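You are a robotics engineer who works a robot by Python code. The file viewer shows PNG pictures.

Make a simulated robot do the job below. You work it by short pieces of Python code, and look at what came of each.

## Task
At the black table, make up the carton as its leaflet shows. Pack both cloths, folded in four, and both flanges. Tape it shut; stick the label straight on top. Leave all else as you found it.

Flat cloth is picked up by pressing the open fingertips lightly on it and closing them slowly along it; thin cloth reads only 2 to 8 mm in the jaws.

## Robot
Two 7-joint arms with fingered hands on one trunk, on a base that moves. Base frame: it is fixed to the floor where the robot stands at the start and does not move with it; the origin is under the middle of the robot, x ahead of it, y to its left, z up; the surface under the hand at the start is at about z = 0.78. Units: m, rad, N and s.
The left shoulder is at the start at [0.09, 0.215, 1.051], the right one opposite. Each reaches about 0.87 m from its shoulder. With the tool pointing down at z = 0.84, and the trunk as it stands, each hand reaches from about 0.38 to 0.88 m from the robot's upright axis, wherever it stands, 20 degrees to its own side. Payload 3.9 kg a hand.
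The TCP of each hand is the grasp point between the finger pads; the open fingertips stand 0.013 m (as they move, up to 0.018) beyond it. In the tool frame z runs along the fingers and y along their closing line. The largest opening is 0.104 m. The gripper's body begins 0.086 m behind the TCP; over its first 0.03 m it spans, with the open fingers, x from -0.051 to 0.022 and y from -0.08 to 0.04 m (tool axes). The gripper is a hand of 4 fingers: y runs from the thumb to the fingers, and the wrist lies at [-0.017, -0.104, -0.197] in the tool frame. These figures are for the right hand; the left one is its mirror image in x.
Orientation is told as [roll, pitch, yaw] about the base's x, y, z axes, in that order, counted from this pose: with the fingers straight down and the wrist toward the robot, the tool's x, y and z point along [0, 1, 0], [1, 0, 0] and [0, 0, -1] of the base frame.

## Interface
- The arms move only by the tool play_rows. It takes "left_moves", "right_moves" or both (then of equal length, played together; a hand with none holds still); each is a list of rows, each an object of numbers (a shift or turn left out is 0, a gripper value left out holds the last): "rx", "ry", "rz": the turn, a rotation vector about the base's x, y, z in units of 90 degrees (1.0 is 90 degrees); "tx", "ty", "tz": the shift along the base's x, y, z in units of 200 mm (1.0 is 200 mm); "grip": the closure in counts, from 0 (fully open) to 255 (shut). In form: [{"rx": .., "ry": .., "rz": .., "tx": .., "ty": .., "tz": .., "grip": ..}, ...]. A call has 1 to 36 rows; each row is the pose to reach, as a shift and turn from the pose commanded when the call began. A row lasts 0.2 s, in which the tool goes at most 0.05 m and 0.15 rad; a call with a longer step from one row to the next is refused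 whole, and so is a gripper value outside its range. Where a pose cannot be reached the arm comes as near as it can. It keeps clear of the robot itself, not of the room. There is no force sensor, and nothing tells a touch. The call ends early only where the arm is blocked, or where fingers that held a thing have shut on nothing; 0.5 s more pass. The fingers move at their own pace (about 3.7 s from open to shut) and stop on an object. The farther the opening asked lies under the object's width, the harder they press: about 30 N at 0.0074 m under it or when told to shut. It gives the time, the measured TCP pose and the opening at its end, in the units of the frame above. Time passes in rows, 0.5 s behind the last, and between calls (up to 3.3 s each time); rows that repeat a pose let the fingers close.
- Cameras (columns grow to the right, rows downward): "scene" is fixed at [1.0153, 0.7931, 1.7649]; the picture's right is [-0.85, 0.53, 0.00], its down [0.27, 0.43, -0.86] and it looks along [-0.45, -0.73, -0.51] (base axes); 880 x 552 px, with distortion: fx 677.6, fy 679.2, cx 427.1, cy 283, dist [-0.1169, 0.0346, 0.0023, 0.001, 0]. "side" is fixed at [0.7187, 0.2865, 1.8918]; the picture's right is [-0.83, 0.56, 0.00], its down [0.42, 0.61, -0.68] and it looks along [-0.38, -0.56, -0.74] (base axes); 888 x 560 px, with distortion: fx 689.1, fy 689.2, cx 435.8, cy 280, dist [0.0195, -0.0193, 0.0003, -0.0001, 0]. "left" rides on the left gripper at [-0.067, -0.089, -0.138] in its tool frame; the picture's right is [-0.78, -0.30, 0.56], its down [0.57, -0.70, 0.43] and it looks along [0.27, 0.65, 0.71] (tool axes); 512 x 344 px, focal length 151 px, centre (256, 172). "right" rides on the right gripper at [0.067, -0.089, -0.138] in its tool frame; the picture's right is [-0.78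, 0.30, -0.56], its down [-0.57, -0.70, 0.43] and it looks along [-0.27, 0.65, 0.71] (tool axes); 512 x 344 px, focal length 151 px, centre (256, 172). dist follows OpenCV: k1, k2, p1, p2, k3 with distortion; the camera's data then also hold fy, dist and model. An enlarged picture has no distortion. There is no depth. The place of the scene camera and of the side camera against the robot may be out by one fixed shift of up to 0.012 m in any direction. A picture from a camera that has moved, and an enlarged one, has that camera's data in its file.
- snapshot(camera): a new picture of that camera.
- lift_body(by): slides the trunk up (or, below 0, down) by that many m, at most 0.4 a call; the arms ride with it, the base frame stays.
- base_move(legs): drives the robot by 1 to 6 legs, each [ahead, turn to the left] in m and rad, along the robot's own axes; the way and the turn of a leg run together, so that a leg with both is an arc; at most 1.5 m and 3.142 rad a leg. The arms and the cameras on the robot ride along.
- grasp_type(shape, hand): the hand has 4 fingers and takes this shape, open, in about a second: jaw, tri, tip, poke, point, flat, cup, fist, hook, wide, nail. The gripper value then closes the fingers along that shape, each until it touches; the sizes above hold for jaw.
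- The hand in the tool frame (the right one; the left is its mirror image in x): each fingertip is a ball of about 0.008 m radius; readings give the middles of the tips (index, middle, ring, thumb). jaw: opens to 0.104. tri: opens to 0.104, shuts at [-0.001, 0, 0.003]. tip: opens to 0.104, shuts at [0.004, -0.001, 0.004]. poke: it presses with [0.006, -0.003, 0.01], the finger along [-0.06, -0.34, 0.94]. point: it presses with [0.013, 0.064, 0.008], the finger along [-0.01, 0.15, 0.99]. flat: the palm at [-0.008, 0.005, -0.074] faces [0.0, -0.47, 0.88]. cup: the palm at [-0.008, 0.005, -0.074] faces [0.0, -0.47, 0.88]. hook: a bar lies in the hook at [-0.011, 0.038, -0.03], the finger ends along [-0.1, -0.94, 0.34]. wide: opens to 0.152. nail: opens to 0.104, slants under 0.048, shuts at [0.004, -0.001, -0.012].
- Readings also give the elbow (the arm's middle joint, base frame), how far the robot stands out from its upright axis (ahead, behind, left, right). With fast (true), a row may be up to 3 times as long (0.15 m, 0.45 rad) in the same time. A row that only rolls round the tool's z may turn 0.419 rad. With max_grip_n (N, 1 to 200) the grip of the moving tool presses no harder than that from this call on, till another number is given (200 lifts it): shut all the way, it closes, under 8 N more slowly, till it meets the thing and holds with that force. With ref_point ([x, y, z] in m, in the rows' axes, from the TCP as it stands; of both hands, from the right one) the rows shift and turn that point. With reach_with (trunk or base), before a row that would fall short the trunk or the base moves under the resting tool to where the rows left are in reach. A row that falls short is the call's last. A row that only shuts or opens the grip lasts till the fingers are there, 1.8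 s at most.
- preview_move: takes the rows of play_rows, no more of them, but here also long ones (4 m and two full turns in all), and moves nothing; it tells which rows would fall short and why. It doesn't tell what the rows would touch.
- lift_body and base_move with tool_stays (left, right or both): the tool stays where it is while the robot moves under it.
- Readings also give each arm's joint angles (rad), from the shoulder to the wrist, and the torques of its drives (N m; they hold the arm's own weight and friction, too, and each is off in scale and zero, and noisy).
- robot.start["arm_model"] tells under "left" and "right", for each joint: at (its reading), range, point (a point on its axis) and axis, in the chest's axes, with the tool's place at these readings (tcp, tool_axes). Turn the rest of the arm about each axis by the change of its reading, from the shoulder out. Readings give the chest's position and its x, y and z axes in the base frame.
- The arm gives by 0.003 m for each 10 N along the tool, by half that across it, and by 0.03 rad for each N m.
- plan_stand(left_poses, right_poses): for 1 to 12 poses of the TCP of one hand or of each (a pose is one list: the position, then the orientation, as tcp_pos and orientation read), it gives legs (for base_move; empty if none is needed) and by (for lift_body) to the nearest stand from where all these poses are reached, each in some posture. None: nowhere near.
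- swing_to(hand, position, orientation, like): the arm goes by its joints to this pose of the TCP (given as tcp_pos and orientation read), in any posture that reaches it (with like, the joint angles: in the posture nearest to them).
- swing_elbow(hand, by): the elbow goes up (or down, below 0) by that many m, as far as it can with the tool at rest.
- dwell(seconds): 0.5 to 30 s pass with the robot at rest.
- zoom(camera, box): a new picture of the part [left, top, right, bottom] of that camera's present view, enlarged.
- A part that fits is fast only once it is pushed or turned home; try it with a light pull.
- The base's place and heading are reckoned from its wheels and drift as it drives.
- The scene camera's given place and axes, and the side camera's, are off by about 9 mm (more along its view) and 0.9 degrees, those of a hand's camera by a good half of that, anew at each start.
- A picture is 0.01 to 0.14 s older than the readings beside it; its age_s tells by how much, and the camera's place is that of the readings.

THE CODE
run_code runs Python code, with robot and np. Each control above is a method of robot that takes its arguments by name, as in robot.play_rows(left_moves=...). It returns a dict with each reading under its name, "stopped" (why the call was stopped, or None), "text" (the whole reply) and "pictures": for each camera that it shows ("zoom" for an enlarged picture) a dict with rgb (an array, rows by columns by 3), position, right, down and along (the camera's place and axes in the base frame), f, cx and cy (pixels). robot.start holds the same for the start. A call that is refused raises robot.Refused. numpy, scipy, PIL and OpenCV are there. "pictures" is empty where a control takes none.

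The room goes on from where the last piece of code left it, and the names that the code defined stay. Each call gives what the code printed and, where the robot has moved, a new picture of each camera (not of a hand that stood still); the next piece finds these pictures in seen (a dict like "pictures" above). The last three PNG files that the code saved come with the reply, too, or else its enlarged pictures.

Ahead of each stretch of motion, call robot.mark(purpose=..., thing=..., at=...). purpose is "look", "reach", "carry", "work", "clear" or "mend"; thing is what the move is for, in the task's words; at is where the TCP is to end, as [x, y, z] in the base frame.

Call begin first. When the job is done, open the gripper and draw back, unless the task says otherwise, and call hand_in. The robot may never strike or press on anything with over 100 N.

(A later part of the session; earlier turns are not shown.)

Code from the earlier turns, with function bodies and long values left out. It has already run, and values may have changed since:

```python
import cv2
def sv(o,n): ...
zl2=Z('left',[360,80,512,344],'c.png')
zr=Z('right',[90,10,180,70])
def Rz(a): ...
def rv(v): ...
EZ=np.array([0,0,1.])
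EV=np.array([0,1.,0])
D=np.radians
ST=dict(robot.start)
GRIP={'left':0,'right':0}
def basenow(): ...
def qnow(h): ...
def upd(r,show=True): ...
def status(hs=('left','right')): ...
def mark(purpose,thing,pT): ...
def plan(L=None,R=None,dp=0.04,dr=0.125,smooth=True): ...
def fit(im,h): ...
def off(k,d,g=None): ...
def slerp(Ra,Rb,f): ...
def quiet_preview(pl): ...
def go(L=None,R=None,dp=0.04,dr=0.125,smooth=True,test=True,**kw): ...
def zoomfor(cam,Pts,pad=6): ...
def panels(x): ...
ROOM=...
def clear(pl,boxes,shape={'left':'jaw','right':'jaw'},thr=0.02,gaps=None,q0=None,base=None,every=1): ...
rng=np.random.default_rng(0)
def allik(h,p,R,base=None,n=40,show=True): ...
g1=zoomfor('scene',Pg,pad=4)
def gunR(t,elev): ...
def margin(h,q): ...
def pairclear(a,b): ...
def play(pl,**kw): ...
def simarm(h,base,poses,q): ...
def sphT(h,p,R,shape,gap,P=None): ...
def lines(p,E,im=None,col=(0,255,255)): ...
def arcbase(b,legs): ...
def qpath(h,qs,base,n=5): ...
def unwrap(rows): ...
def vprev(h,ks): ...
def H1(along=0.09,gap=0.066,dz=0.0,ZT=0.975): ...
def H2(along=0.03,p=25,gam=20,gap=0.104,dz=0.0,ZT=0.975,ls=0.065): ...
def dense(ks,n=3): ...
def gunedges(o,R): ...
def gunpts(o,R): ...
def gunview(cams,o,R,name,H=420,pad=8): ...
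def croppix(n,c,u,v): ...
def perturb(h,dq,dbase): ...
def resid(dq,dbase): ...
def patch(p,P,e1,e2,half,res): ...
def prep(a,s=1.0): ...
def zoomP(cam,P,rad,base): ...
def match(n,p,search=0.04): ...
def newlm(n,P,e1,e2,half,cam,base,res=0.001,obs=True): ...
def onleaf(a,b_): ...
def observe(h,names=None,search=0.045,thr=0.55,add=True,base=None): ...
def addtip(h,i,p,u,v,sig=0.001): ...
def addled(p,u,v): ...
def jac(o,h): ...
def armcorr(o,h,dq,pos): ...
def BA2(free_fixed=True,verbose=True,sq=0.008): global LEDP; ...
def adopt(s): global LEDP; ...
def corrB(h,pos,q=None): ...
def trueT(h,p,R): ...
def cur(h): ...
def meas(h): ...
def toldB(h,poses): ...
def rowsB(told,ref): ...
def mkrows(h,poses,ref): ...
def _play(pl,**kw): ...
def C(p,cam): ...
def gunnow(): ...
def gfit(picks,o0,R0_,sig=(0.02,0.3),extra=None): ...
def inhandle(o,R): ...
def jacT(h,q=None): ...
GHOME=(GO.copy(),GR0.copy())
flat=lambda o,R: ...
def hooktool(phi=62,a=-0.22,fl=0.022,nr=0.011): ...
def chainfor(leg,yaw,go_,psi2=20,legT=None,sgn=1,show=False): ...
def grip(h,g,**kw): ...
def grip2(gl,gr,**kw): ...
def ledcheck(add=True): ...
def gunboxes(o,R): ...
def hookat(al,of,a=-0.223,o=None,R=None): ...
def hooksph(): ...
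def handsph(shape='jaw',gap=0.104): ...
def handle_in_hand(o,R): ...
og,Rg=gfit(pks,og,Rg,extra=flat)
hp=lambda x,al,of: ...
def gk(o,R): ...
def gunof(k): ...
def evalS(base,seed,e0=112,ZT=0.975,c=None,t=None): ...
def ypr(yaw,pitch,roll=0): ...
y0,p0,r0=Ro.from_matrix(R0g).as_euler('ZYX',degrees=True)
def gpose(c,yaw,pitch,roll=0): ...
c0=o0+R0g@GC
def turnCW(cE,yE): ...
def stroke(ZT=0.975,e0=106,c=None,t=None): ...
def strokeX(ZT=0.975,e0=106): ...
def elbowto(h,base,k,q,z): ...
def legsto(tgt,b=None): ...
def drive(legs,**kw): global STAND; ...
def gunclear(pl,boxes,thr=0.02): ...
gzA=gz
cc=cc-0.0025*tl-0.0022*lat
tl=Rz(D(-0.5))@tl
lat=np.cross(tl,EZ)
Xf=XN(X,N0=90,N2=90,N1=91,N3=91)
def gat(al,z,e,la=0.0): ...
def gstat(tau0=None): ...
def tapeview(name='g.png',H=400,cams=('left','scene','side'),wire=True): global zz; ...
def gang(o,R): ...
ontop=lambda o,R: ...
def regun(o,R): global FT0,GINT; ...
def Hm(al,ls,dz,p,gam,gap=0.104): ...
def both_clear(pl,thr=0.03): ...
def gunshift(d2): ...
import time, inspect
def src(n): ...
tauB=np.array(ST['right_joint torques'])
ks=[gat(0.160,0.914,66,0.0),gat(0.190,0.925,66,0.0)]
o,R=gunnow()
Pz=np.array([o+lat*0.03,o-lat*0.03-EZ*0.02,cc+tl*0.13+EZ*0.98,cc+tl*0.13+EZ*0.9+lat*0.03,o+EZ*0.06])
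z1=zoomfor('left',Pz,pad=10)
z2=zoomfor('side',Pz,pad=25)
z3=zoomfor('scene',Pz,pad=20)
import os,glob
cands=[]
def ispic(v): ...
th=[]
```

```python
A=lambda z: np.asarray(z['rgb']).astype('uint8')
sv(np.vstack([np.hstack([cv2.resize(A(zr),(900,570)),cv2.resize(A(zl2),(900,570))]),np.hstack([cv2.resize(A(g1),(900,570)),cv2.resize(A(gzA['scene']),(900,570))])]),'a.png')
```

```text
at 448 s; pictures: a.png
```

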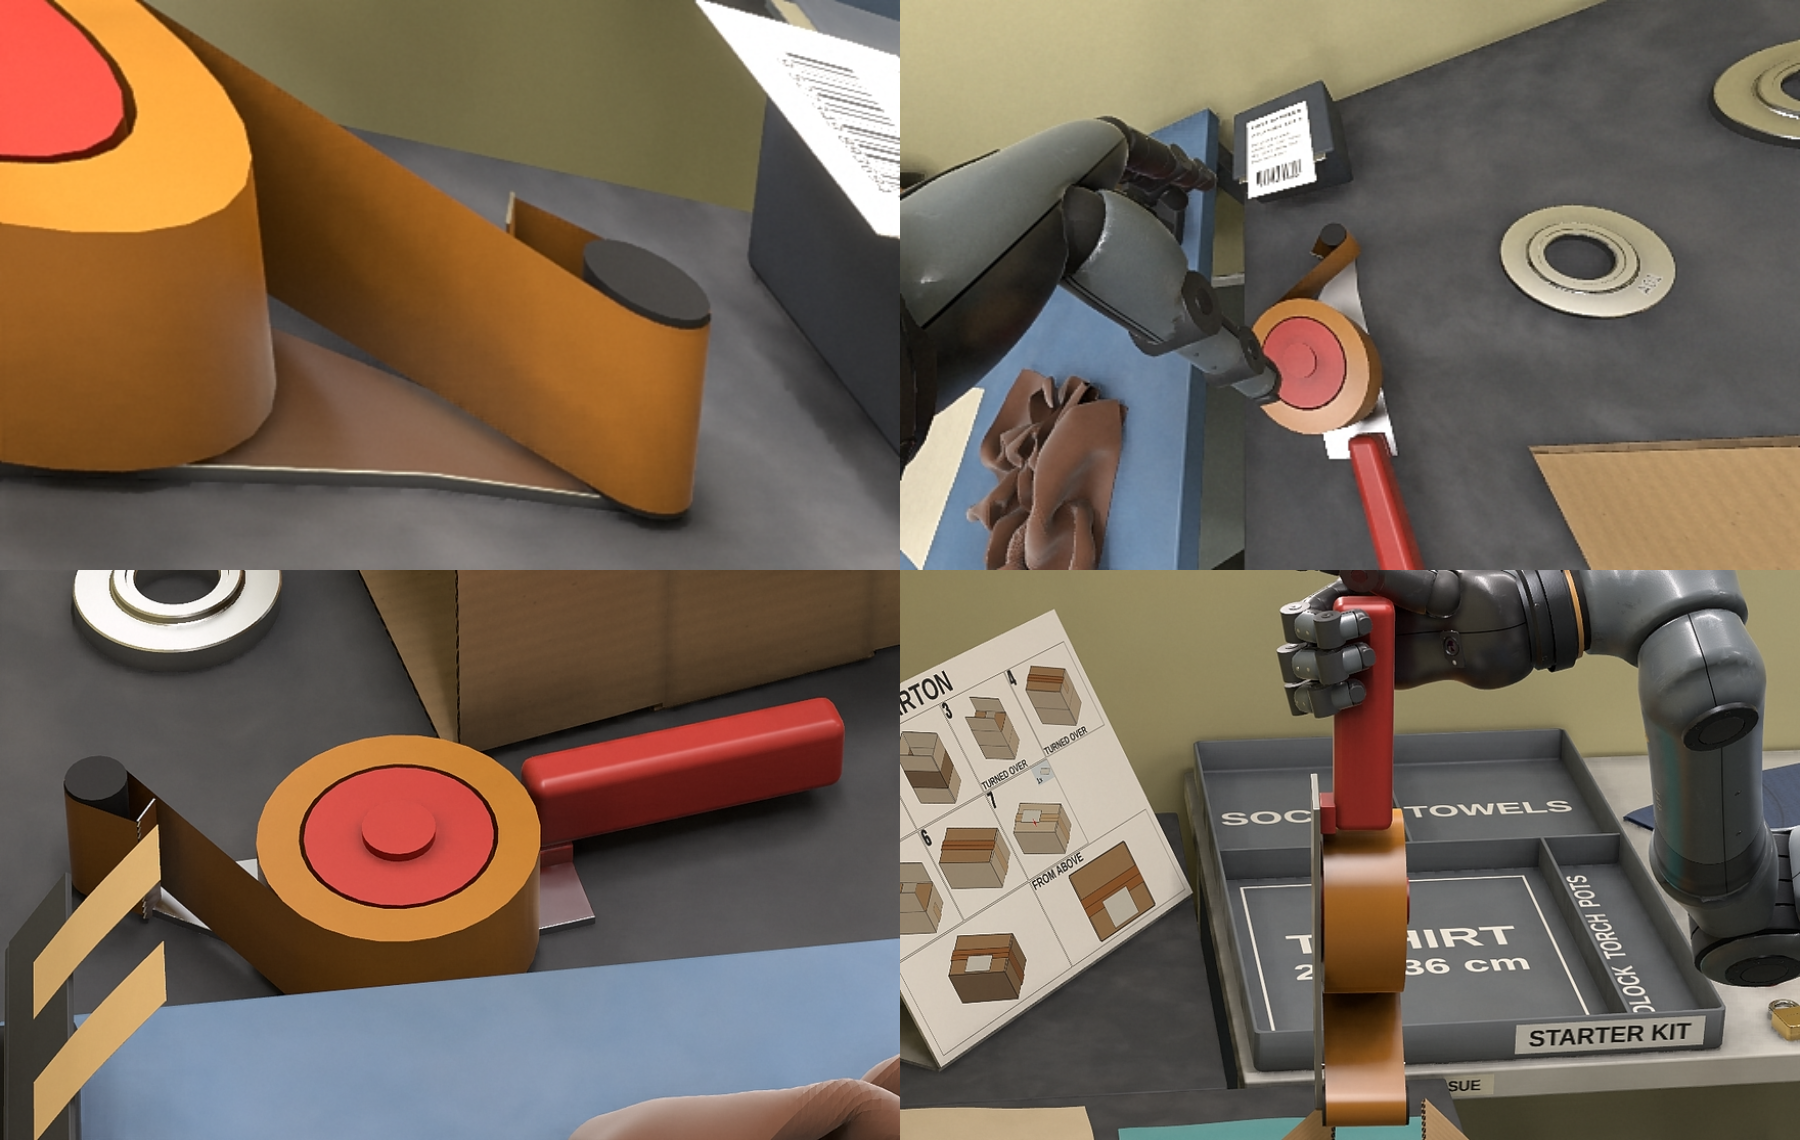

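```python
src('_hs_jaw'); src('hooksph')
HUB=np.array([-0.1056,0.058,0.0])
def rolltool(phi,g3=0.012):
    """left TCP and axes in the gun frame: fingers toward angle phi, tips at g3"""
    y=np.array([np.cos(D(phi)),np.sin(D(phi)),0]); z=np.array([0,0,-1.0]); R=np.stack([np.cross(y,z),y,z],1)
    return HUB+[0,0,g3]-R@np.array([0.005,0,0.003]),R
def rollat(o,R,phi,g3=0.012):
    p_,R_=rolltool(phi,g3); return (o+R@p_,R@R_)
for phi in (-110,-90,-70,-45,-20,10,45,70,90,110,135):
    k=rollat(*GHOME,phi); print('phi',phi); allik('left',*k,n=16)
```

```text
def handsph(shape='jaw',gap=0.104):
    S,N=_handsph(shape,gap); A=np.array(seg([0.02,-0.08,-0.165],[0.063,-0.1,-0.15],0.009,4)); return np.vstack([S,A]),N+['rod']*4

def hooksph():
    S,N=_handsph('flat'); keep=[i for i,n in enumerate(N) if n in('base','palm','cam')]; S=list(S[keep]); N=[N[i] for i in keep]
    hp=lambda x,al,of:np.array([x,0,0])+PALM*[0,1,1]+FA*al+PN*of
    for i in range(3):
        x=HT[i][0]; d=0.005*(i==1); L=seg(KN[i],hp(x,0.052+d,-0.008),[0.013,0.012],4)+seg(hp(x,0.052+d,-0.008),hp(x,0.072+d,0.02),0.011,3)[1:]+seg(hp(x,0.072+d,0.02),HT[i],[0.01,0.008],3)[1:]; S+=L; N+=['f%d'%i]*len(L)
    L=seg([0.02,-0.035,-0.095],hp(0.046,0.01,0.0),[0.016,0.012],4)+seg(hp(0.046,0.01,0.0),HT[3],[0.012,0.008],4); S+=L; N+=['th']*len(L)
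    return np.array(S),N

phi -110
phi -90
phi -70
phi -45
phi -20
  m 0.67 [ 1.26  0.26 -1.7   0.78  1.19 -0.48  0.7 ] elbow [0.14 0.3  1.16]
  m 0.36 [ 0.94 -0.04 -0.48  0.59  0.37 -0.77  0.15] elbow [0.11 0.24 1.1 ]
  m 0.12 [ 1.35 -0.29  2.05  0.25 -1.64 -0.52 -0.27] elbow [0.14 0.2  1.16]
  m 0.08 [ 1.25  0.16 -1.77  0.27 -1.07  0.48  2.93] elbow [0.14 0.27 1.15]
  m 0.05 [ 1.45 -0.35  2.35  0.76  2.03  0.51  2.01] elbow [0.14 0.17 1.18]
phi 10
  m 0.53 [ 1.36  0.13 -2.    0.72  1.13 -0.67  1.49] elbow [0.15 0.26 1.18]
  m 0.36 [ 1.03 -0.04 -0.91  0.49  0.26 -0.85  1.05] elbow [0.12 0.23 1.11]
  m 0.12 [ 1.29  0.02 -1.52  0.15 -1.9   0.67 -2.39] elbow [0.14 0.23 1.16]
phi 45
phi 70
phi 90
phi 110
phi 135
at 448 s; pictures: none, as the robot has not moved
```

```python
for bb in [(-0.07,0.045,D(11.9),1.251),(-0.02,0.0,D(0),1.251)]:
  print(bb)
  for phi in (-110,-90,-70,-45,-20,45,70,90,110,135):
    k=rollat(*GHOME,phi); s=allik('left',*k,base=bb,n=14,show=False); print(' phi',phi,[(round(m,2),np.round(q,1).tolist()) for m,q,P in s[:2]])
```

```text
(-0.07, 0.045, np.float64(0.20769418098732523), 1.251)
 phi -110 []
 phi -90 [(np.float64(0.76), [1.2, 0.4, -1.3, 0.8, 2.0, -1.0, -1.2]), (np.float64(0.48), [1.3, 0.3, -2.0, 0.5, -0.2, 0.9, 1.4])]
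 phi -70 [(np.float64(0.79), [0.9, 0.4, -0.9, 1.2, 1.3, -1.0, -0.7]), (np.float64(0.69), [0.9, 0.4, -0.9, 0.7, -1.6, 0.9, 2.0])]
 phi -45 [(np.float64(0.49), [1.4, 0.5, -2.1, 1.1, -0.6, 0.2, 2.4]), (np.float64(0.45), [1.5, 0.5, -2.1, 1.4, 1.0, -0.1, 0.9])]
 phi -20 [(np.float64(0.73), [0.7, 0.3, -0.9, 1.4, 0.4, -1.0, 0.6]), (np.float64(0.48), [1.1, 0.6, -1.4, 1.1, -2.2, 0.7, -2.5])]
 phi 45 [(np.float64(0.58), [1.1, 0.2, -1.5, 1.1, 0.6, -1.4, 2.1]), (np.float64(0.12), [0.7, -0.3, -0.4, 0.8, -0.6, -1.4, 1.5])]
 phi 70 [(np.float64(0.26), [1.0, -0.1, -1.1, 0.6, 0.3, -1.6, 2.1]), (np.float64(0.14), [1.0, -0.3, -0.0, 0.6, 2.5, 1.6, -1.5])]
 phi 90 []
 phi 110 []
 phi 135 []
(-0.02, 0.0, np.float64(0.0), 1.251)
 phi -110 [(np.float64(0.93), [1.0, 0.9, -1.5, 1.0, -0.8, 1.1, 1.3]), (np.float64(0.71), [0.7, 0.7, -0.8, 1.3, 1.7, -1.3, -1.4])]
 phi -90 [(np.float64(1.0), [0.7, 0.9, -0.9, 1.5, 1.7, -1.0, -1.0]), (np.float64(0.61), [1.2, 1.0, -2.0, 1.2, -0.3, 0.7, 1.3])]
 phi -70 [(np.float64(0.86), [0.4, 0.7, -0.6, 1.7, 1.2, -1.0, -0.6]), (np.float64(0.86), [0.4, 0.6, -0.3, 1.3, -2.0, 1.2, 2.1])]
 phi -45 [(np.float64(0.76), [0.2, 0.5, -0.4, 1.8, 0.6, -1.1, -0.2]), (np.float64(0.74), [1.1, 1.1, -1.8, 1.8, 0.6, -0.3, 0.9])]
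 phi -20 [(np.float64(0.74), [0.2, 0.5, -0.5, 1.8, 0.2, -1.1, 0.4]), (np.float64(0.68), [0.8, 1.1, -1.4, 1.8, 0.4, -0.7, 1.3])]
 phi 45 [(np.float64(0.54), [1.1, 0.8, -1.7, 1.7, 0.7, -1.5, 2.3]), (np.float64(0.44), [1.1, 0.8, -1.4, 1.5, -2.4, 1.4, -1.1])]
 phi 70 [(np.float64(0.32), [1.3, 0.7, -1.8, 1.6, 1.1, -1.5, 2.7]), (np.float64(0.26), [0.4, -0.1, -0.0, 1.5, 2.4, 1.8, -1.8])]
 phi 90 [(np.float64(0.38), [1.5, 0.4, -2.2, 1.0, -1.4, 1.4, -0.6]), (np.float64(0.12), [0.9, 0.5, -1.3, 1.3, 0.8, -1.9, 2.7])]
 phi 110 [(np.float64(0.47), [1.4, 0.4, -2.0, 0.7, -1.4, 1.5, -0.5]), (np.float64(0.09), [0.7, -0.3, 0.4, 1.1, 2.1, 1.9, -1.3])]
 phi 135 [(np.float64(0.31), [1.3, 0.3, -1.9, 0.4, -1.3, 1.7, -0.3]), (np.float64(0.12), [1.5, -0.3, 2.3, 0.9, 0.9, 1.5, -0.8])]
at 448 s; pictures: none, as the robot has not moved
```

```python
print(qnow('right'),qnow('left'))
BN=arcbase(basenow(),[(0.10,D(-20))]); print(BN)
def gho(ah,la,z,yaw,elev,b=None):
    """gun pose (o,R) with the hub at (ah,la) from base b; yaw: turn of the stroke direction from the robot's left"""
    b=basenow() if b is None else b; t=Rz(b[2]+D(yaw))@EV; R=gunR(t,elev); hub=np.array([b[0],b[1],0])+Rz(b[2])@[ah,la,z]; return hub-R@HUB,R
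def ikpath(h,b,k0,k1,q,n=8):
    ks=[(k0[0]+(k1[0]-k0[0])*f,slerp(k0[1],k1[1],f)) for f in np.linspace(0,1,n+1)[1:]]; return simarm(h,b,ks,q)
res=[]; b=basenow()
for ah in (0.52,0.6):
 for la in (0.0,0.08):
  for yaw in (-15,-30,-45):
   for elev in (80,95,110):
    o,R=gho(ah,la,1.14,yaw,elev); kr=gk(o,R); kl=rollat(o,R,-105)
    rr=ikpath('right',b,cur('right'),kr,qnow('right'),5)[-1]; rl=ikpath('left',b,cur('left'),kl,qnow('left'),5)[-1]
    if max(rr[1],rl[1])>0.002: continue
    c=pairclear(sphT('right',*kr,'hook',0,rr[3]),sphT('left',*kl,'jaw',0.104,rl[3]))
    res.append((min(margin('right',rr[0]),margin('left',rl[0])),ah,la,yaw,elev,round(c[0]*1000),c[1],c[2],np.round(rr[0],1).tolist(),np.round(rl[0],1).tolist()))
for r in sorted(res,key=lambda r:-r[0])[:25]: print(np.round(r[0],2),*r[1:])
```

```text
[ 1.292  0.239 -1.304  1.192 -0.182 -1.628  2.779] [-0.019 -0.016 -0.639  1.377 -0.681  0.539  0.663]
(np.float64(-0.0693424993969543), np.float64(0.026820887723579573), np.float64(-0.1417839881289797), np.float64(1.2514999999999998))
0.19 0.6 0.0 -30 80 -34 arm cam [1.3, 0.0, -0.9, 1.2, -0.5, -1.8, 2.7] [-0.1, -0.2, -0.4, 2.2, 2.2, 0.7, -1.1]
0.18 0.6 0.0 -30 95 -23 arm cam [1.1, 0.1, -0.8, 1.4, -0.6, -1.8, 2.8] [-0.1, -0.2, -0.5, 2.2, 2.1, 0.5, -1.2]
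0.12 0.6 0.0 -30 110 -10 arm cam [1.0, 0.1, -0.7, 1.6, -0.7, -1.8, 2.9] [-0.2, -0.2, -0.4, 2.1, 1.9, 0.3, -1.2]
0.12 0.6 0.08 -30 95 -8 arm cam [1.3, -0.1, -0.8, 1.1, -0.6, -1.8, 2.9] [-0.2, -0.3, -0.3, 1.9, -1.6, -0.2, 2.6]
0.11 0.6 0.08 -15 80 -48 arm cam [1.3, -0.1, -0.9, 1.2, -0.4, -1.7, 2.7] [-0.1, -0.3, -0.4, 2.2, 1.9, 0.7, -1.0]
0.1 0.6 0.08 -15 95 -27 arm cam [1.2, -0.0, -0.8, 1.4, -0.5, -1.7, 2.8] [-0.2, -0.3, -0.4, 2.2, 1.7, 0.6, -1.0]
0.09 0.6 0.0 -15 110 -18 arm cam [0.9, 0.2, -0.7, 1.8, -0.6, -1.6, 2.8] [-0.1, -0.3, -0.6, 2.0, 1.3, 0.6, -0.9]
0.08 0.6 0.08 -30 80 -23 arm cam [1.5, -0.2, -0.9, 0.8, -0.4, -1.8, 2.8] [-0.2, -0.3, -0.4, 2.0, -1.2, -0.4, 2.2]
0.08 0.6 0.08 -15 110 -4 arm cam [1.0, 0.0, -0.7, 1.5, -0.6, -1.6, 2.9] [-0.2, -0.3, -0.4, 2.2, 1.5, 0.4, -1.0]
0.08 0.52 0.0 -15 95 -30 arm cam [1.0, 0.1, -0.8, 1.9, -0.6, -1.8, 2.6] [-0.4, -0.3, -0.9, 2.2, 1.3, 0.7, -0.8]
0.08 0.52 0.0 -30 95 -12 arm cam [1.0, -0.0, -0.8, 1.6, -0.8, -1.9, 2.6] [-0.5, -0.3, -0.6, 2.4, 2.0, 0.3, -1.3]
0.07 0.52 0.0 -45 110 -12 arm cam [0.9, -0.2, -0.6, 1.6, -1.2, -1.9, 2.7] [-0.5, -0.3, -0.6, 2.2, -0.4, 0.0, 1.0]
0.07 0.6 0.0 -15 80 -44 arm cam [1.2, 0.1, -0.9, 1.5, -0.4, -1.7, 2.6] [-0.0, -0.3, -0.6, 2.1, 1.7, 0.9, -0.9]
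0.07 0.6 0.0 -45 110 4 arm cam [1.1, -0.0, -0.6, 1.4, -0.9, -1.9, 2.9] [-0.1, -0.3, -0.4, 1.9, -0.4, -0.0, 1.0]
0.07 0.52 0.08 -15 95 -28 arm cam [1.1, -0.1, -0.9, 1.6, -0.6, -1.8, 2.7] [-0.6, -0.3, -0.7, 2.4, 1.5, 0.4, -0.9]
0.07 0.52 0.0 -30 80 -10 arm arm [1.1, -0.1, -0.8, 1.4, -0.8, -1.9, 2.5] [-0.4, -0.2, -0.7, 2.4, 2.1, 0.6, -1.1]
0.07 0.6 0.0 -15 95 -46 arm cam [1.1, 0.2, -0.8, 1.6, -0.5, -1.7, 2.7] [-0.1, -0.3, -0.6, 2.1, 1.5, 0.8, -0.9]
0.07 0.52 0.08 -30 95 -12 arm cam [1.1, -0.2, -0.8, 1.3, -0.8, -1.9, 2.7] [-0.4, -0.1, -0.5, 2.2, -1.7, -0.3, 2.7]
0.06 0.52 0.0 -15 80 -15 arm arm [1.1, 0.1, -0.9, 1.7, -0.5, -1.9, 2.5] [-0.4, -0.3, -0.9, 2.3, 1.5, 0.8, -0.8]
0.06 0.52 0.08 -30 80 -11 arm cam [1.3, -0.2, -0.8, 1.1, -0.7, -1.9, 2.6] [-0.5, -0.3, -0.6, 2.2, -1.3, -0.4, 2.3]
0.06 0.52 0.0 -30 110 -13 arm cam [0.9, 0.0, -0.7, 1.8, -0.9, -1.9, 2.7] [-0.6, -0.3, -0.7, 2.4, 1.5, 0.1, -1.0]
0.06 0.52 0.0 -15 110 -36 arm cam [0.8, 0.1, -0.7, 2.0, -0.7, -1.8, 2.7] [-0.5, -0.3, -0.9, 2.2, 1.0, 0.5, -0.8]
0.06 0.6 0.0 -45 80 -11 arm cam [1.4, -0.1, -0.9, 0.9, -0.5, -1.9, 2.8] [-0.1, -0.3, -0.5, 2.0, -0.7, -0.4, 1.8]
0.06 0.52 0.0 -45 80 -9 arm arm [1.1, -0.3, -0.6, 1.2, -1.1, -1.9, 2.5] [-0.5, -0.3, -0.7, 2.2, -0.8, -0.3, 1.7]
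0.05 0.52 0.08 -15 80 -24 arm cam [1.2, -0.1, -1.0, 1.4, -0.5, -1.9, 2.6] [-0.5, -0.3, -0.7, 2.5, 1.8, 0.6, -1.0]
at 448 s; pictures: none, as the robot has not moved
```

```python
def gho(ah,la,z,yaw,elev,tilt=0,b=None):
    """gun pose (o,R) with the hub at (ah,la) from base b; yaw: turn of the stroke direction from the robot's left; tilt>0 turns the open side up"""
    b=basenow() if b is None else b; t=Rz(b[2]+D(yaw))@EV; R=rv(t*D(tilt))@gunR(t,elev); hub=np.array([b[0],b[1],0])+Rz(b[2])@[ah,la,z]; return hub-R@HUB,R
t0_=time.time(); res=[]; b=basenow(); qr0=qnow('right'); 
QL=[qnow('left'),np.array([0.3,0.5,-0.5,1.8,1.2,0,-0.8]),np.array([0.3,0.5,-0.5,1.8,-1.2,0,0.8]),np.array([0.3,0.5,-0.5,1.8,0,0,0])]
n=0
while time.time()-t0_<80:
    n+=1
    x=(rng.uniform(0.5,0.7),rng.uniform(-0.15,0.15),rng.uniform(1.05,1.25),rng.uniform(-50,25),rng.uniform(60,140),rng.uniform(-10,35))
    o,R=gho(*x); kr=gk(o,R); rr=simarm('right',b,[kr[:2]]*2,qr0)[-1]
    if rr[1]>0.002 or margin('right',rr[0])<0.15: continue
    Sr=sphT('right',*kr,'hook',0,rr[3])
    for phi in (-120,-105,-75,70,100,130):
        kl=rollat(o,R,phi)
        if pairclear(Sr,sphT('left',*kl,'jaw',0.104))[0]<0.025: continue
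        best=None
        for q0 in QL:
            rl=simarm('left',b,[kl]*2,q0)[-1]
            if rl[1]>0.002: continue
            c=pairclear(Sr,sphT('left',*kl,'jaw',0.104,rl[3]))[0]; sc=min(margin('left',rl[0]),margin('right',rr[0]),c*8)
            if best is None or sc>best[0]: best=(sc,phi,np.round(x,2),c,rr[0],rl[0])
        if best: res.append(best)
print(n,len(res))
for phi in (-120,-105,-75,70,100,130):
    for r in sorted([r for r in res if r[1]==phi],key=lambda r:-r[0])[:5]: print(round(r[0],2),r[1],r[2].tolist(),round(r[3]*1000),np.round(r[4],1).tolist(),np.round(r[5],1).tolist())
```

```text
2955 3510
0.27 -120 [0.7, 0.07, 1.05, 19.09, 134.46, -4.56] 75 [0.7, 0.1, -0.4, 1.5, -0.1, -0.6, 2.7] [0.4, -0.1, -0.5, 1.2, 1.0, 1.3, -1.0]
0.24 -120 [0.58, 0.04, 1.08, 14.74, 123.76, -6.73] 38 [0.4, 0.2, -0.6, 2.0, -0.4, -0.9, 2.8] [0.1, -0.1, -0.7, 1.6, 0.9, 1.3, -1.0]
0.23 -120 [0.67, -0.03, 1.08, 6.22, 136.03, -7.66] 62 [0.5, 0.1, -0.3, 1.8, -0.3, -0.7, 2.8] [0.5, -0.1, -0.7, 1.2, 1.0, 1.2, -0.9]
0.22 -120 [0.65, 0.1, 1.18, 23.27, 137.69, -9.55] 60 [0.8, 0.1, -0.4, 1.8, -0.0, -0.8, 2.8] [0.2, -0.2, -0.5, 1.7, 0.8, 1.0, -1.2]
0.22 -120 [0.7, 0.02, 1.24, -2.11, 120.1, 34.73] 28 [1.7, 0.2, -0.6, 0.5, 0.5, -1.3, 2.6] [0.7, -0.1, -0.4, 1.6, -0.9, -1.2, 1.3]
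0.22 -105 [0.7, 0.07, 1.05, 19.09, 134.46, -4.56] 61 [0.7, 0.1, -0.4, 1.5, -0.1, -0.6, 2.7] [0.5, -0.2, -0.5, 1.1, 1.1, 1.4, -0.8]
0.21 -105 [0.61, 0.11, 1.1, 14.97, 134.29, -6.6] 33 [0.5, -0.1, -0.5, 1.8, -0.4, -0.8, 2.8] [0.1, -0.1, -0.6, 1.7, 1.0, 1.2, -0.9]
0.2 -105 [0.65, 0.1, 1.18, 23.27, 137.69, -9.55] 42 [0.8, 0.1, -0.4, 1.8, -0.0, -0.8, 2.8] [0.3, -0.2, -0.5, 1.6, 0.9, 1.2, -1.1]
0.2 -105 [0.66, -0.05, 1.11, -0.38, 139.6, -5.31] 29 [0.5, 0.1, -0.2, 1.9, -0.3, -0.9, 2.8] [0.4, -0.2, -0.7, 1.4, 1.0, 1.1, -0.9]
0.19 -105 [0.69, -0.02, 1.06, -0.9, 138.19, -5.79] 50 [0.4, -0.1, -0.2, 1.7, -0.5, -0.7, 2.8] [0.5, -0.1, -0.7, 1.2, 1.1, 1.2, -0.7]
0.18 -75 [0.61, 0.1, 1.23, 22.74, 62.0, 31.67] 28 [1.7, 0.0, -0.9, 1.0, 0.6, -1.4, 2.0] [2.5, 0.5, -2.4, 1.4, -1.0, 1.5, 0.6]
0.16 -75 [0.66, 0.14, 1.23, 15.58, 75.29, 22.67] 20 [1.9, -0.2, -1.0, 0.5, 0.6, -1.1, 2.2] [2.5, 0.5, -2.4, 1.4, -1.3, 1.3, 0.5]
0.14 -75 [0.7, 0.07, 1.05, 19.09, 134.46, -4.56] 31 [0.7, 0.1, -0.4, 1.5, -0.1, -0.6, 2.7] [0.6, -0.3, -0.4, 1.0, 1.3, 1.6, -0.4]
0.13 -75 [0.69, -0.02, 1.06, -0.9, 138.19, -5.79] 16 [0.4, -0.1, -0.2, 1.7, -0.5, -0.7, 2.8] [0.5, -0.2, -0.6, 1.2, 1.3, 1.3, -0.4]
0.09 -75 [0.67, -0.03, 1.08, 6.22, 136.03, -7.66] 14 [0.5, 0.1, -0.3, 1.8, -0.3, -0.7, 2.8] [0.6, -0.3, -0.6, 1.1, 1.3, 1.5, -0.5]
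0.38 100 [0.64, -0.14, 1.14, 24.18, 89.8, 7.4] 48 [1.0, 1.0, -0.7, 2.0, 0.4, -0.9, 2.5] [0.8, 0.0, -1.0, 1.5, -0.8, -1.1, 0.0]
0.36 100 [0.63, -0.11, 1.07, 23.06, 87.35, 14.18] 45 [0.9, 0.8, -0.8, 1.9, 0.3, -1.0, 2.5] [0.6, 0.1, -1.0, 1.5, -0.8, -1.0, 0.1]
0.36 100 [0.66, -0.12, 1.05, 13.21, 88.57, 17.51] 45 [1.0, 0.7, -0.9, 1.7, 0.3, -1.0, 2.5] [0.8, 0.3, -1.1, 1.5, -0.6, -0.9, 0.2]
0.36 100 [0.69, -0.14, 1.17, 18.74, 124.23, 11.45] 45 [1.0, 0.8, -0.5, 1.6, 0.8, -0.9, 2.5] [1.3, 0.3, -1.2, 1.5, 0.2, -1.2, -0.5]
0.36 100 [0.69, 0.09, 1.14, 14.67, 99.17, 19.63] 45 [1.5, 0.1, -0.8, 1.0, 0.4, -1.1, 2.5] [1.3, 1.2, -1.5, 2.0, -0.1, -0.6, 0.4]
0.58 130 [0.69, -0.11, 1.19, 22.87, 112.42, 13.05] 72 [1.2, 0.7, -0.6, 1.6, 0.8, -1.0, 2.4] [1.0, 0.2, -1.0, 1.5, -0.5, -1.1, 0.1]
0.55 130 [0.69, 0.04, 1.08, 14.91, 111.33, 34.85] 70 [1.4, 0.2, -0.7, 0.8, 0.6, -1.1, 2.4] [1.1, 0.9, -1.3, 1.9, -0.1, -0.8, 0.6]
0.55 130 [0.68, -0.01, 1.19, 23.88, 87.93, 7.0] 69 [1.3, 0.6, -0.8, 1.6, 0.3, -1.0, 2.4] [0.6, 0.2, -0.8, 1.6, -1.1, -0.9, 0.6]
0.53 130 [0.67, -0.1, 1.12, 19.94, 123.66, 26.72] 67 [1.1, 0.6, -0.5, 1.4, 0.8, -1.1, 2.5] [1.2, 0.5, -1.3, 1.7, 0.0, -1.1, 0.3]
0.51 130 [0.69, 0.08, 1.16, 23.32, 95.06, 24.04] 64 [1.6, 0.1, -0.8, 0.9, 0.6, -1.0, 2.3] [0.7, 0.6, -0.8, 1.9, -0.5, -1.0, 0.4]
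at 448 s; pictures: none, as the robot has not moved
```

```python
b=basenow(); res=[]
def glay(hu,hv,yaw): R=Rz(D(yaw)); return np.array([hu,hv,0.8095])-R@HUB,R
for phi in (115,130):
  for yawp in (170,185,200):
    k=rollat(*glay(0.49,0.17,yawp),phi); s=allik('left',*k,n=10,show=False); print(phi,yawp,[(round(float(m),2),np.round(q,1).tolist()) for m,q,P in s[:3]])
for phi in (115,130):
 for ah in (0.64,0.68):
  for z in (1.08,1.15):
   for yaw in (-5,8,20):
    for elev,tilt in ((85,0),(98,0),(90,12)):
     o,R=gho(ah,-0.01,z,yaw,elev,tilt); kr=gk(o,R); kl=rollat(o,R,phi)
     rr=ikpath('right',b,cur('right'),kr,qnow('right'),3)[-1]; rl=ikpath('left',b,cur('left'),kl,qnow('left'),4)[-1]
     if max(rr[1],rl[1])>0.002: continue
     c=pairclear(sphT('right',*kr,'hook',0,rr[3]),sphT('left',*kl,'jaw',0.104,rl[3]))
     res.append((min(margin('right',rr[0]),margin('left',rl[0])),phi,ah,z,yaw,elev,tilt,round(c[0]*1000),c[1],c[2],np.round(rr[0],1).tolist(),np.round(rl[0],1).tolist()))
for r in sorted(res,key=lambda r:-r[0])[::4][:25]: print(np.round(r[0],2),*r[1:])
```

```text
115 170 []
115 185 [(0.78, [1.2, 0.4, -1.3, 0.8, 1.8, -0.8, -0.8]), (0.34, [1.1, 0.3, -1.3, 0.4, -1.0, 0.9, 1.8]), (0.34, [0.9, -0.1, -0.1, 0.7, 0.7, -1.2, -1.0])]
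115 200 [(0.71, [0.9, 0.3, -0.8, 1.0, 1.1, -0.9, -0.4]), (0.22, [1.5, 0.4, -2.3, 0.9, 0.3, 0.3, 1.6])]
130 170 [(0.66, [1.0, 0.3, -0.8, 0.8, 1.3, -1.0, -0.8]), (0.35, [1.1, 0.3, -1.3, 0.4, -1.0, 0.9, 1.8]), (0.07, [1.3, -0.3, 2.0, 0.8, 2.3, 1.1, 1.3])]
130 185 [(0.89, [1.2, 0.5, -1.5, 1.1, 1.6, -0.5, -0.2]), (0.59, [0.9, 0.3, -0.8, 0.6, -1.7, 0.8, 2.3]), (0.29, [0.7, -0.1, -0.1, 0.9, 0.5, -1.1, -0.7])]
130 200 [(0.93, [1.2, 0.5, -1.6, 1.2, 1.1, -0.5, 0.4]), (0.56, [0.7, 0.2, -0.6, 1.1, 0.6, -0.9, -0.1]), (0.28, [0.9, 0.3, -0.7, 0.8, -2.1, 0.8, 2.7])]
0.62 115 0.68 1.15 20 90 12 54 arm base [1.2, 0.4, -0.8, 1.5, 0.3, -1.1, 2.4] [0.7, 0.4, -0.9, 1.7, -0.7, -0.9, 0.3]
0.5 115 0.68 1.15 8 90 12 54 arm base [1.2, 0.3, -0.8, 1.4, 0.1, -1.2, 2.5] [0.8, 0.7, -1.0, 1.8, -0.6, -0.7, 0.5]
0.42 115 0.68 1.08 8 90 12 60 arm base [1.1, 0.3, -0.8, 1.4, 0.0, -1.2, 2.6] [0.5, 0.5, -0.8, 1.7, -0.9, -0.5, 0.5]
0.4 115 0.64 1.15 -5 90 12 49 arm palm [1.2, 0.3, -0.8, 1.5, -0.0, -1.5, 2.6] [0.7, 0.9, -1.0, 1.9, -0.8, -0.4, 0.8]
0.39 130 0.68 1.15 -5 90 12 60 arm palm [1.3, 0.3, -0.8, 1.3, -0.0, -1.4, 2.6] [0.5, 0.5, -0.7, 1.7, -0.9, -0.2, 0.7]
0.32 115 0.68 1.15 -5 85 0 59 arm arm [1.2, 0.3, -0.9, 1.4, -0.2, -1.4, 2.7] [0.3, 0.1, -0.4, 1.6, -1.1, 0.1, 0.2]
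0.31 130 0.68 1.15 20 98 0 74 f2 f2 [1.0, 0.5, -0.7, 1.7, 0.1, -1.0, 2.6] [0.3, -0.1, -0.4, 1.6, -1.8, -0.3, 0.6]
0.29 130 0.64 1.15 20 98 0 74 f2 f2 [1.0, 0.5, -0.7, 1.9, 0.0, -1.1, 2.6] [0.2, -0.1, -0.5, 1.7, -1.7, -0.3, 0.5]
0.27 115 0.68 1.15 20 85 0 62 arm base [1.1, 0.5, -0.8, 1.7, 0.0, -1.0, 2.5] [0.3, -0.1, -0.4, 1.6, -1.7, -0.3, 0.5]
0.25 115 0.64 1.08 -5 85 0 57 arm arm [1.1, 0.3, -1.0, 1.6, -0.4, -1.4, 2.8] [0.1, -0.0, -0.4, 1.6, -1.0, 0.3, -0.1]
0.24 115 0.64 1.15 -5 98 0 57 arm arm [1.1, 0.3, -0.8, 1.7, -0.3, -1.5, 2.8] [0.5, 0.7, -0.8, 1.8, -1.1, -0.2, 0.6]
0.21 130 0.68 1.15 -5 98 0 69 arm palm [1.1, 0.3, -0.8, 1.5, -0.2, -1.3, 2.8] [0.3, 0.1, -0.4, 1.6, -1.1, 0.2, 0.2]
0.17 130 0.68 1.08 -5 85 0 69 arm palm [1.1, 0.3, -1.0, 1.4, -0.3, -1.3, 2.8] [0.2, -0.2, -0.2, 1.5, -0.8, 0.4, -0.2]
0.13 130 0.68 1.15 20 85 0 65 arm arm [1.1, 0.5, -0.8, 1.7, 0.0, -1.0, 2.5] [0.3, -0.1, -0.4, 1.9, 1.8, 0.4, -2.9]
0.11 130 0.64 1.08 8 90 12 66 arm palm [1.1, 0.4, -0.8, 1.6, -0.0, -1.3, 2.6] [-0.0, -0.3, -0.4, 1.7, -1.2, 0.0, 0.1]
0.05 115 0.68 1.08 8 85 0 58 arm arm [1.1, 0.4, -0.9, 1.6, -0.3, -1.1, 2.7] [0.1, -0.3, -0.3, 1.5, -1.0, 0.2, -0.5]
0.05 130 0.64 1.08 8 85 0 70 arm palm [1.0, 0.4, -1.0, 1.7, -0.3, -1.2, 2.7] [-0.1, -0.4, -0.4, 1.7, -0.3, 0.3, -0.9]
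at 448 s; pictures: none, as the robot has not moved
```

```python
PHI=122
oH,RH=gho(0.68,-0.02,1.14,12,90,12); krH=gk(oH,RH); klH=rollat(oH,RH,PHI); print(oH,oH+RH@HUB)
klP=off(klH,-klH[1][:,2]*0.10)
o_,R_=gunof(cur('right'))
kr1=gk(o_+[0.0,0.005,0.06],slerp(R_,RH,0.45))
kl1=off(cur('left'),-lat*0.035+EZ*0.04); kl1=(kl1[0],slerp(cur('left')[1],klH[1],0.1))
kl2=((kl1[0]+klP[0])/2+[-0.025,0.01,-0.01],slerp(cur('left')[1],klH[1],0.55))
kr2=gk((gunof(kr1)[0]+oH)/2+[0,0,0.01],slerp(R_,RH,0.8))
pl=plan(L=[kl1,kl2,klP],R=[kr1,kr2,krH],dp=0.03,dr=0.08)
clear(pl,panels(Xf)+ROOM,shape={'left':'jaw','right':'hook'},thr=0.02); both_clear(pl); gunclear(pl,panels(Xf)+ROOM); print(quiet_preview(pl)[:300])
```

```text
[0.4572 0.1881 1.0367] [0.5008 0.1439 1.14  ]
left rows 20 ikerr 0.0000 qend [ 0.39  0.28 -0.87  1.99 -0.88 -0.82  0.17] elbow [-0.0228  0.3318  0.997 ] wrist [0.2291 0.0966 1.1685]
right rows 20 ikerr 0.0001 qend [ 1.07  0.09 -0.46  1.43 -0.08 -1.2   2.16] elbow [ 0.2078 -0.0851  1.1334] wrist [0.4179 0.1498 1.3356]
0 l.f0-W0 -6 | l.f1-N0 -9 | l.th-F0 19 | l.f2-N3 -6
1 l.f0-W0 -2 | l.f0-N0 -4 | l.f2-N3 4
2 l.f0-W0 9 | l.f1-N0 6 | l.f2-N3 14
3 l.f1-W0 19 | l.f1-N0 16
11 L.f0-R.arm 27
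12 L.f0-R.arm 22
13 L.f0-R.arm 18
14 L.f2-R.arm 13
15 L.palm-R.arm 5
16 L.palm-R.arm -3
17 L.palm-R.arm -13
18 L.palm-R.arm -19
19 L.palm-R.arm -22
R-L ['11 27 arm/f0', '12 22 arm/f0', '13 18 arm/f0', '14 13 arm/f2', '15 5 arm/palm', '16 -3 arm/palm', '17 -13 arm/palm', '18 -19 arm/palm', '19 -22 arm/palm']
gun []
every row is in reach
left fingertips at the last pose, as now bent (base frame): [[0.412, -0.123, 1.177], [0.418, -0.111, 1.196], [0.418, -0.098, 1.217], [0.396, -0.015, 1.126]]
right fingertips at the last pose, as now bent (base frame): [[0.56, -0.02, 1.322], [0.554, -0.022, 1.305], [0.552, -0.02
at 450 s; pictures: scene, side
```

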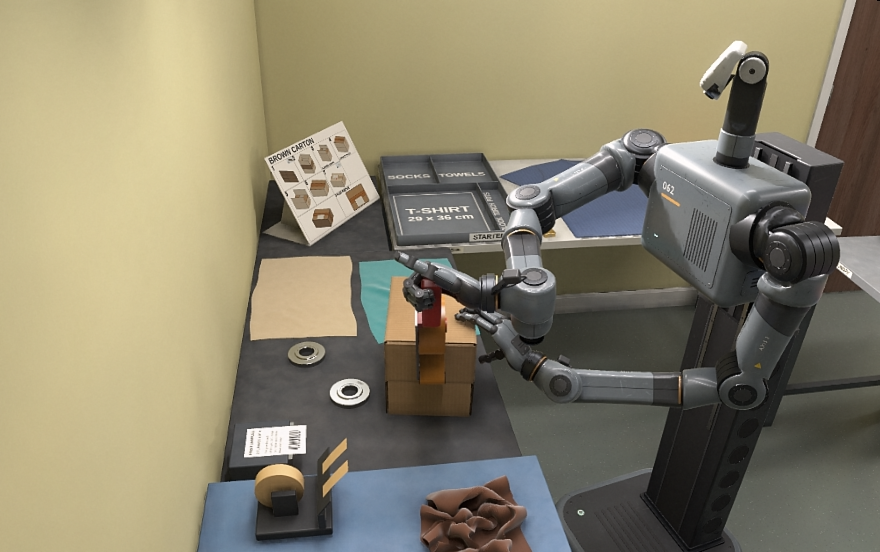

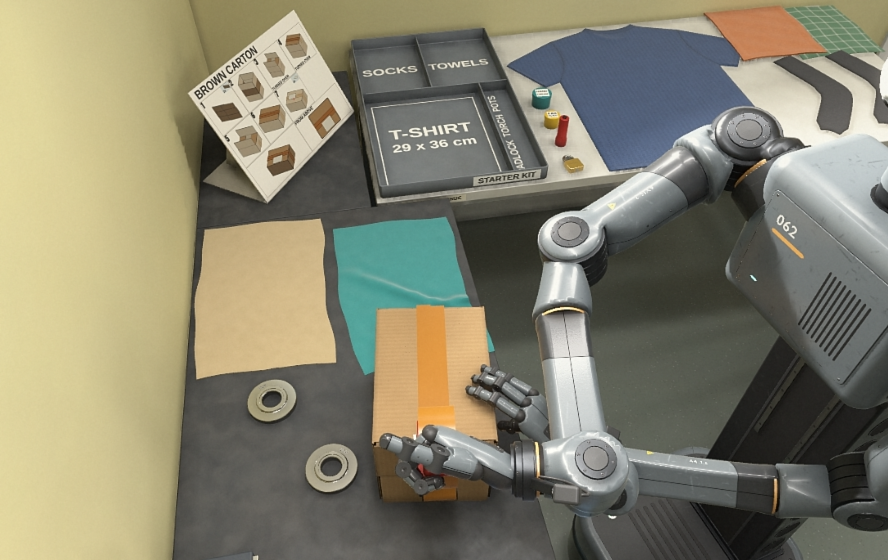

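```python
res=[]
for phi in (122,135):
 for yaw in (0,10,20):
  for elev,tilt in ((90,0),(90,10),(100,0),(100,10),(80,5)):
    o,R=gho(0.68,-0.02,1.16,yaw,elev,tilt); kr=gk(o,R); kl=rollat(o,R,phi)
    rr=ikpath('right',b,cur('right'),kr,qnow('right'),6)[-1]; Sr=sphT('right',*kr,'hook',0,rr[3])
    kp=off(kl,-kl[1][:,2]*0.06-kl[1][:,1]*0.025); kq=off(kl,-kl[1][:,2]*0.025)
    r0_=ikpath('left',b,cur('left'),kp,qnow('left'),6)[-1]; rl=simarm('left',b,[kp,kq,kl],r0_[0])
    cs=[pairclear(Sr,sphT('left',*k,'jaw',0.14,r[3]))[0] for k,r in zip([kp,kq,kl],rl)]
    print(phi,yaw,elev,tilt,'clear',np.round(np.array(cs)*1000),'m %.2f %.2f'%(margin('right',rr[0]),min(margin('left',r[0]) for r in rl)),np.round(rr[0],1),np.round(rl[-1][0],1))
```

```text
122 0 90 0 clear [42. 46. 61.] m 0.44 0.42 [ 1.1  0.3 -0.7  1.5 -0.3 -1.3  2.6] [ 0.3  0.  -0.4  1.6 -1.1  0.1  0.2]
122 0 90 10 clear [34. 39. 54.] m 0.53 0.52 [ 1.2  0.2 -0.7  1.4 -0.1 -1.3  2.5] [ 0.6  0.6 -0.8  1.8 -0.8 -0.4  0.6]
122 0 100 0 clear [46. 52. 65.] m 0.38 0.60 [ 1.   0.3 -0.6  1.6 -0.3 -1.3  2.6] [ 0.5  0.5 -0.7  1.7 -1.1 -0.2  0.5]
122 0 100 10 clear [39. 43. 59.] m 0.45 0.46 [ 1.1  0.2 -0.6  1.4 -0.1 -1.3  2.5] [ 0.8  0.8 -1.   1.8 -0.7 -0.5  0.6]
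122 0 80 5 clear [33. 38. 52.] m 0.56 0.34 [ 1.2  0.2 -0.8  1.4 -0.2 -1.3  2.4] [ 0.3 -0.1 -0.4  1.6 -1.1  0.   0.3]
122 10 90 0 clear [45. 51. 62.] m 0.53 0.11 [ 1.1  0.3 -0.7  1.6 -0.1 -1.2  2.5] [ 0.2 -0.3 -0.3  1.6 -1.2  0.  -0.1]
122 10 90 10 clear [35. 41. 51.] m 0.62 0.55 [ 1.2  0.3 -0.7  1.5  0.1 -1.2  2.4] [ 0.6  0.4 -0.8  1.7 -0.8 -0.6  0.4]
122 10 100 0 clear [50. 56. 65.] m 0.47 0.61 [ 1.   0.3 -0.6  1.7 -0.1 -1.1  2.5] [ 0.5  0.4 -0.7  1.7 -1.  -0.5  0.3]
122 10 100 10 clear [40. 45. 57.] m 0.56 0.47 [ 1.1  0.3 -0.6  1.5  0.1 -1.2  2.4] [ 0.8  0.6 -1.   1.8 -0.6 -0.7  0.4]
122 10 80 5 clear [35. 42. 49.] m 0.64 0.05 [ 1.2  0.3 -0.8  1.5 -0.1 -1.2  2.4] [ 0.2 -0.4 -0.3  1.6 -1.3 -0.   0.1]
122 20 90 0 clear [49. 52. 63.] m 0.61 0.30 [ 1.   0.4 -0.7  1.7  0.  -1.   2.4] [ 0.4 -0.  -0.5  1.5 -1.6 -0.4  0.5]
122 20 90 10 clear [36. 39. 52.] m 0.73 0.57 [ 1.1  0.4 -0.6  1.6  0.2 -1.1  2.3] [ 0.5  0.2 -0.7  1.7 -1.  -0.7  0.3]
122 20 100 0 clear [53. 56. 66.] m 0.57 0.60 [ 1.   0.4 -0.6  1.7  0.1 -1.   2.4] [ 0.5  0.2 -0.7  1.6 -1.1 -0.6  0.2]
122 20 100 10 clear [41. 45. 55.] m 0.67 0.57 [ 1.1  0.4 -0.5  1.6  0.3 -1.1  2.3] [ 0.7  0.4 -0.9  1.7 -0.7 -0.9  0.2]
122 20 80 5 clear [39. 41. 54.] m 0.72 0.30 [ 1.1  0.4 -0.8  1.6  0.1 -1.1  2.3] [ 0.4 -0.  -0.5  1.5 -1.6 -0.5  0.7]
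135 0 90 0 clear [46. 48. 61.] m 0.44 0.15 [ 1.1  0.3 -0.7  1.5 -0.3 -1.3  2.6] [ 0.2 -0.3 -0.3  1.6 -0.8  0.2 -0.2]
135 0 90 10 clear [38. 40. 58.] m 0.53 0.55 [ 1.2  0.2 -0.7  1.4 -0.1 -1.3  2.5] [ 0.4  0.2 -0.5  1.7 -1.1 -0.2  0.5]
135 0 100 0 clear [49. 54. 61.] m 0.38 0.34 [ 1.   0.3 -0.6  1.6 -0.3 -1.3  2.6] [ 0.3 -0.1 -0.4  1.6 -1.1  0.1  0.1]
135 0 100 10 clear [43. 45. 61.] m 0.45 0.53 [ 1.1  0.2 -0.6  1.4 -0.1 -1.3  2.5] [ 0.6  0.5 -0.8  1.7 -0.9 -0.4  0.6]
135 0 80 5 clear [37. 39. 57.] m 0.56 0.05 [ 1.2  0.2 -0.8  1.4 -0.2 -1.3  2.4] [ 0.2 -0.4 -0.3  1.6 -0.7  0.1 -0.2]
135 10 90 0 clear [50. 54. 61.] m 0.53 0.05 [ 1.1  0.3 -0.7  1.6 -0.1 -1.2  2.5] [ 0.2 -0.4 -0.4  1.8  0.3 -0.  -1.6]
135 10 90 10 clear [38. 45. 59.] m 0.62 0.35 [ 1.2  0.3 -0.7  1.5  0.1 -1.2  2.4] [ 0.3 -0.  -0.5  1.6 -1.3 -0.3  0.5]
135 10 100 0 clear [54. 58. 61.] m 0.47 0.05 [ 1.   0.3 -0.6  1.7 -0.1 -1.1  2.5] [ 0.2 -0.4 -0.4  1.6 -0.7 -0.  -0.6]
135 10 100 10 clear [45. 48. 61.] m 0.56 0.58 [ 1.1  0.3 -0.6  1.5  0.1 -1.2  2.4] [ 0.5  0.3 -0.7  1.7 -0.9 -0.6  0.4]
135 10 80 5 clear [38. 46. 55.] m 0.64 0.28 [ 1.2  0.3 -0.8  1.5 -0.1 -1.2  2.4] [ 0.4  0.2 -0.5  1.9  2.1  0.5 -2.6]
135 20 90 0 clear [55. 61. 61.] m 0.61 0.16 [ 1.   0.4 -0.7  1.7  0.  -1.   2.4] [ 0.4  0.1 -0.6  1.9  1.9  0.6 -2.8]
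135 20 90 10 clear [40. 46. 59.] m 0.73 0.20 [ 1.1  0.4 -0.6  1.6  0.2 -1.1  2.3] [ 0.4 -0.1 -0.5  1.5 -1.5 -0.5  0.6]
135 20 100 0 clear [58. 65. 61.] m 0.57 0.33 [ 1.   0.4 -0.6  1.7  0.1 -1.   2.4] [ 0.4 -0.  -0.5  1.5 -1.7 -0.4  0.6]
135 20 100 10 clear [45. 51. 61.] m 0.67 0.49 [ 1.1  0.4 -0.5  1.6  0.3 -1.1  2.3] [ 0.5  0.1 -0.7  1.6 -1.1 -0.7  0.3]
135 20 80 5 clear [43. 48. 47.] m 0.72 0.32 [ 1.1  0.4 -0.8  1.6  0.1 -1.1  2.3] [ 0.4  0.  -0.5  1.8  1.8  0.6 -2.6]
at 450 s; pictures: none, as the robot has not moved
```

```python
PHI=125
oH,RH=gho(0.68,-0.02,1.16,15,97,2); krH=gk(oH,RH); klH=rollat(oH,RH,PHI)
klP=off(klH,-klH[1][:,2]*0.075-klH[1][:,1]*0.035)
o_,R_=gunof(cur('right'))
kr1=gk(o_+[0.0,0.005,0.065],slerp(R_,RH,0.45))
kl1=off(cur('left'),-lat*0.03+EZ*0.04); kl1=(kl1[0],slerp(cur('left')[1],klH[1],0.1))
kl2=((kl1[0]+klP[0])/2+[-0.02,0.015,-0.02],slerp(cur('left')[1],klH[1],0.55))
kr2=gk((gunof(kr1)[0]+oH)/2+[0,0,0.015],slerp(R_,RH,0.85))
pl=plan(L=[kl1,kl2,klP],R=[kr1,kr2,krH],dp=0.03,dr=0.08)
clear(pl,panels(Xf)+ROOM,shape={'left':'jaw','right':'hook'},thr=0.02); both_clear(pl); gunclear(pl,panels(Xf)+ROOM); t=quiet_preview(pl); print(t[:100])
```

```text
left rows 22 ikerr 0.0000 qend [ 0.15  0.12 -0.68  1.89 -1.24 -0.45  0.15] elbow [-0.0822  0.2847  0.969 ] wrist [0.2383 0.1224 1.129 ]
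right rows 22 ikerr 0.0001 qend [ 0.94  0.07 -0.37  1.62 -0.14 -1.09  2.17] elbow [ 0.1921 -0.0951  1.1018] wrist [0.3983 0.1113 1.3433]
0 l.f0-W0 -7 | l.f1-N0 -9 | l.th-F0 18 | l.f2-N3 -7
1 l.f0-W0 -3 | l.f0-N0 -6 | l.f2-N3 2
2 l.f0-W0 5 | l.f0-N0 3 | l.f2-N3 12
3 l.f0-W0 15 | l.f1-N0 12
R-L ['20 29 gun/f1', '21 27 gun/f1']
gun []
every row is in reach
left fingertips at the last pose, as now bent (base frame): [[0.432, -0.097, 1
at 452 s; pictures: scene, side
```

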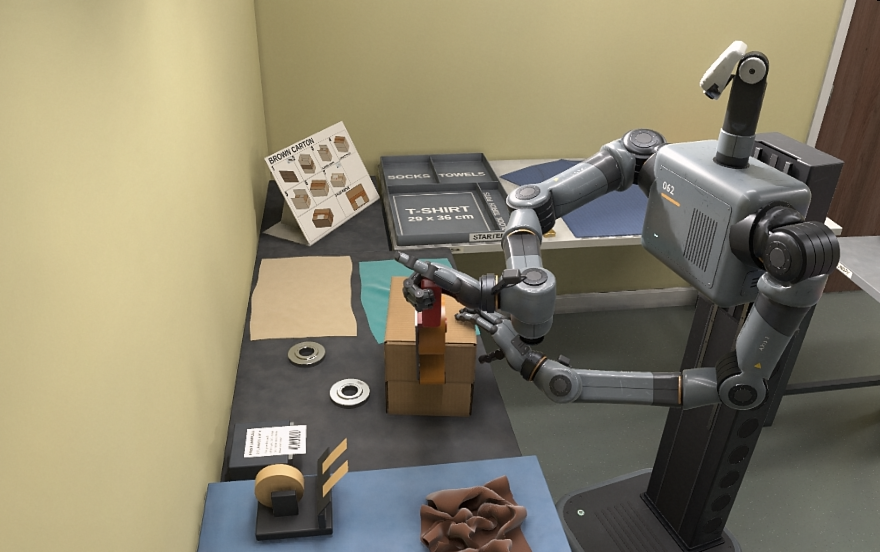

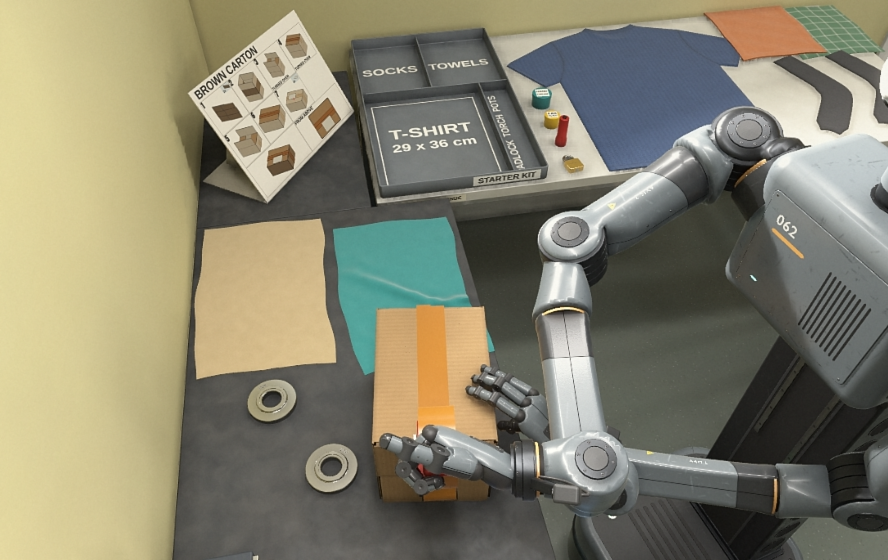

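```python
mark('reach','tape gun: left hand to its roll',klP[0])
play(pl)
upd(robot.grasp_type(shape='wide',hand='left')); GRIP['left']=0
status(); print(ST['left_fingertips'])
o,R=gunnow()
gv={c:zoomfor(c,gunpts(o,R),pad=12) for c in ('left','scene','side')}
sv(np.hstack([fit(lines(gv[c],gunedges(o,R)),400) for c in gv]),'a.png')
zw=zoomfor('scene',np.array([cc+tl*0.13+lat*0.1+EZ*0.87,cc+tl*0.13-lat*0.1+EZ*0.87,cc-tl*0.13+EZ*0.98]),pad=10); sv(fit(A(zw),600),'b.png')
```

```text
t 459.8 base [-0.166  0.023  0.207  1.251]
left tcp [0.4067 0.1274 1.1422] err [-0.3 -0.9  0.2] mm [-0.1  0.3 -0.4] gap 0.1424 q [ 0.21  0.23 -0.74  1.91 -1.19 -0.56  0.21] tau [10.37, -4.27, 2.07, 10.46, -0.79, 0.62, -0.07]
right tcp [0.5339 0.2122 1.338 ] err [-0.1 -0.4 -0.3] mm [ 0.  -0.1 -0.1] gap 0.0007 q [ 1.12  0.52 -0.76  1.68  0.08 -1.07  2.64] tau [21.21, 3.53, 10.99, 3.83, -1.73, 0.92, -0.14]
[[-0.0148, 0.0823, -0.0136], [0.0107, 0.0822, -0.0126], [0.037, 0.0819, -0.0154], [0.0001, -0.0787, -0.0082]]
at 460 s; pictures: scene, right, left, side, a.png, b.png
```

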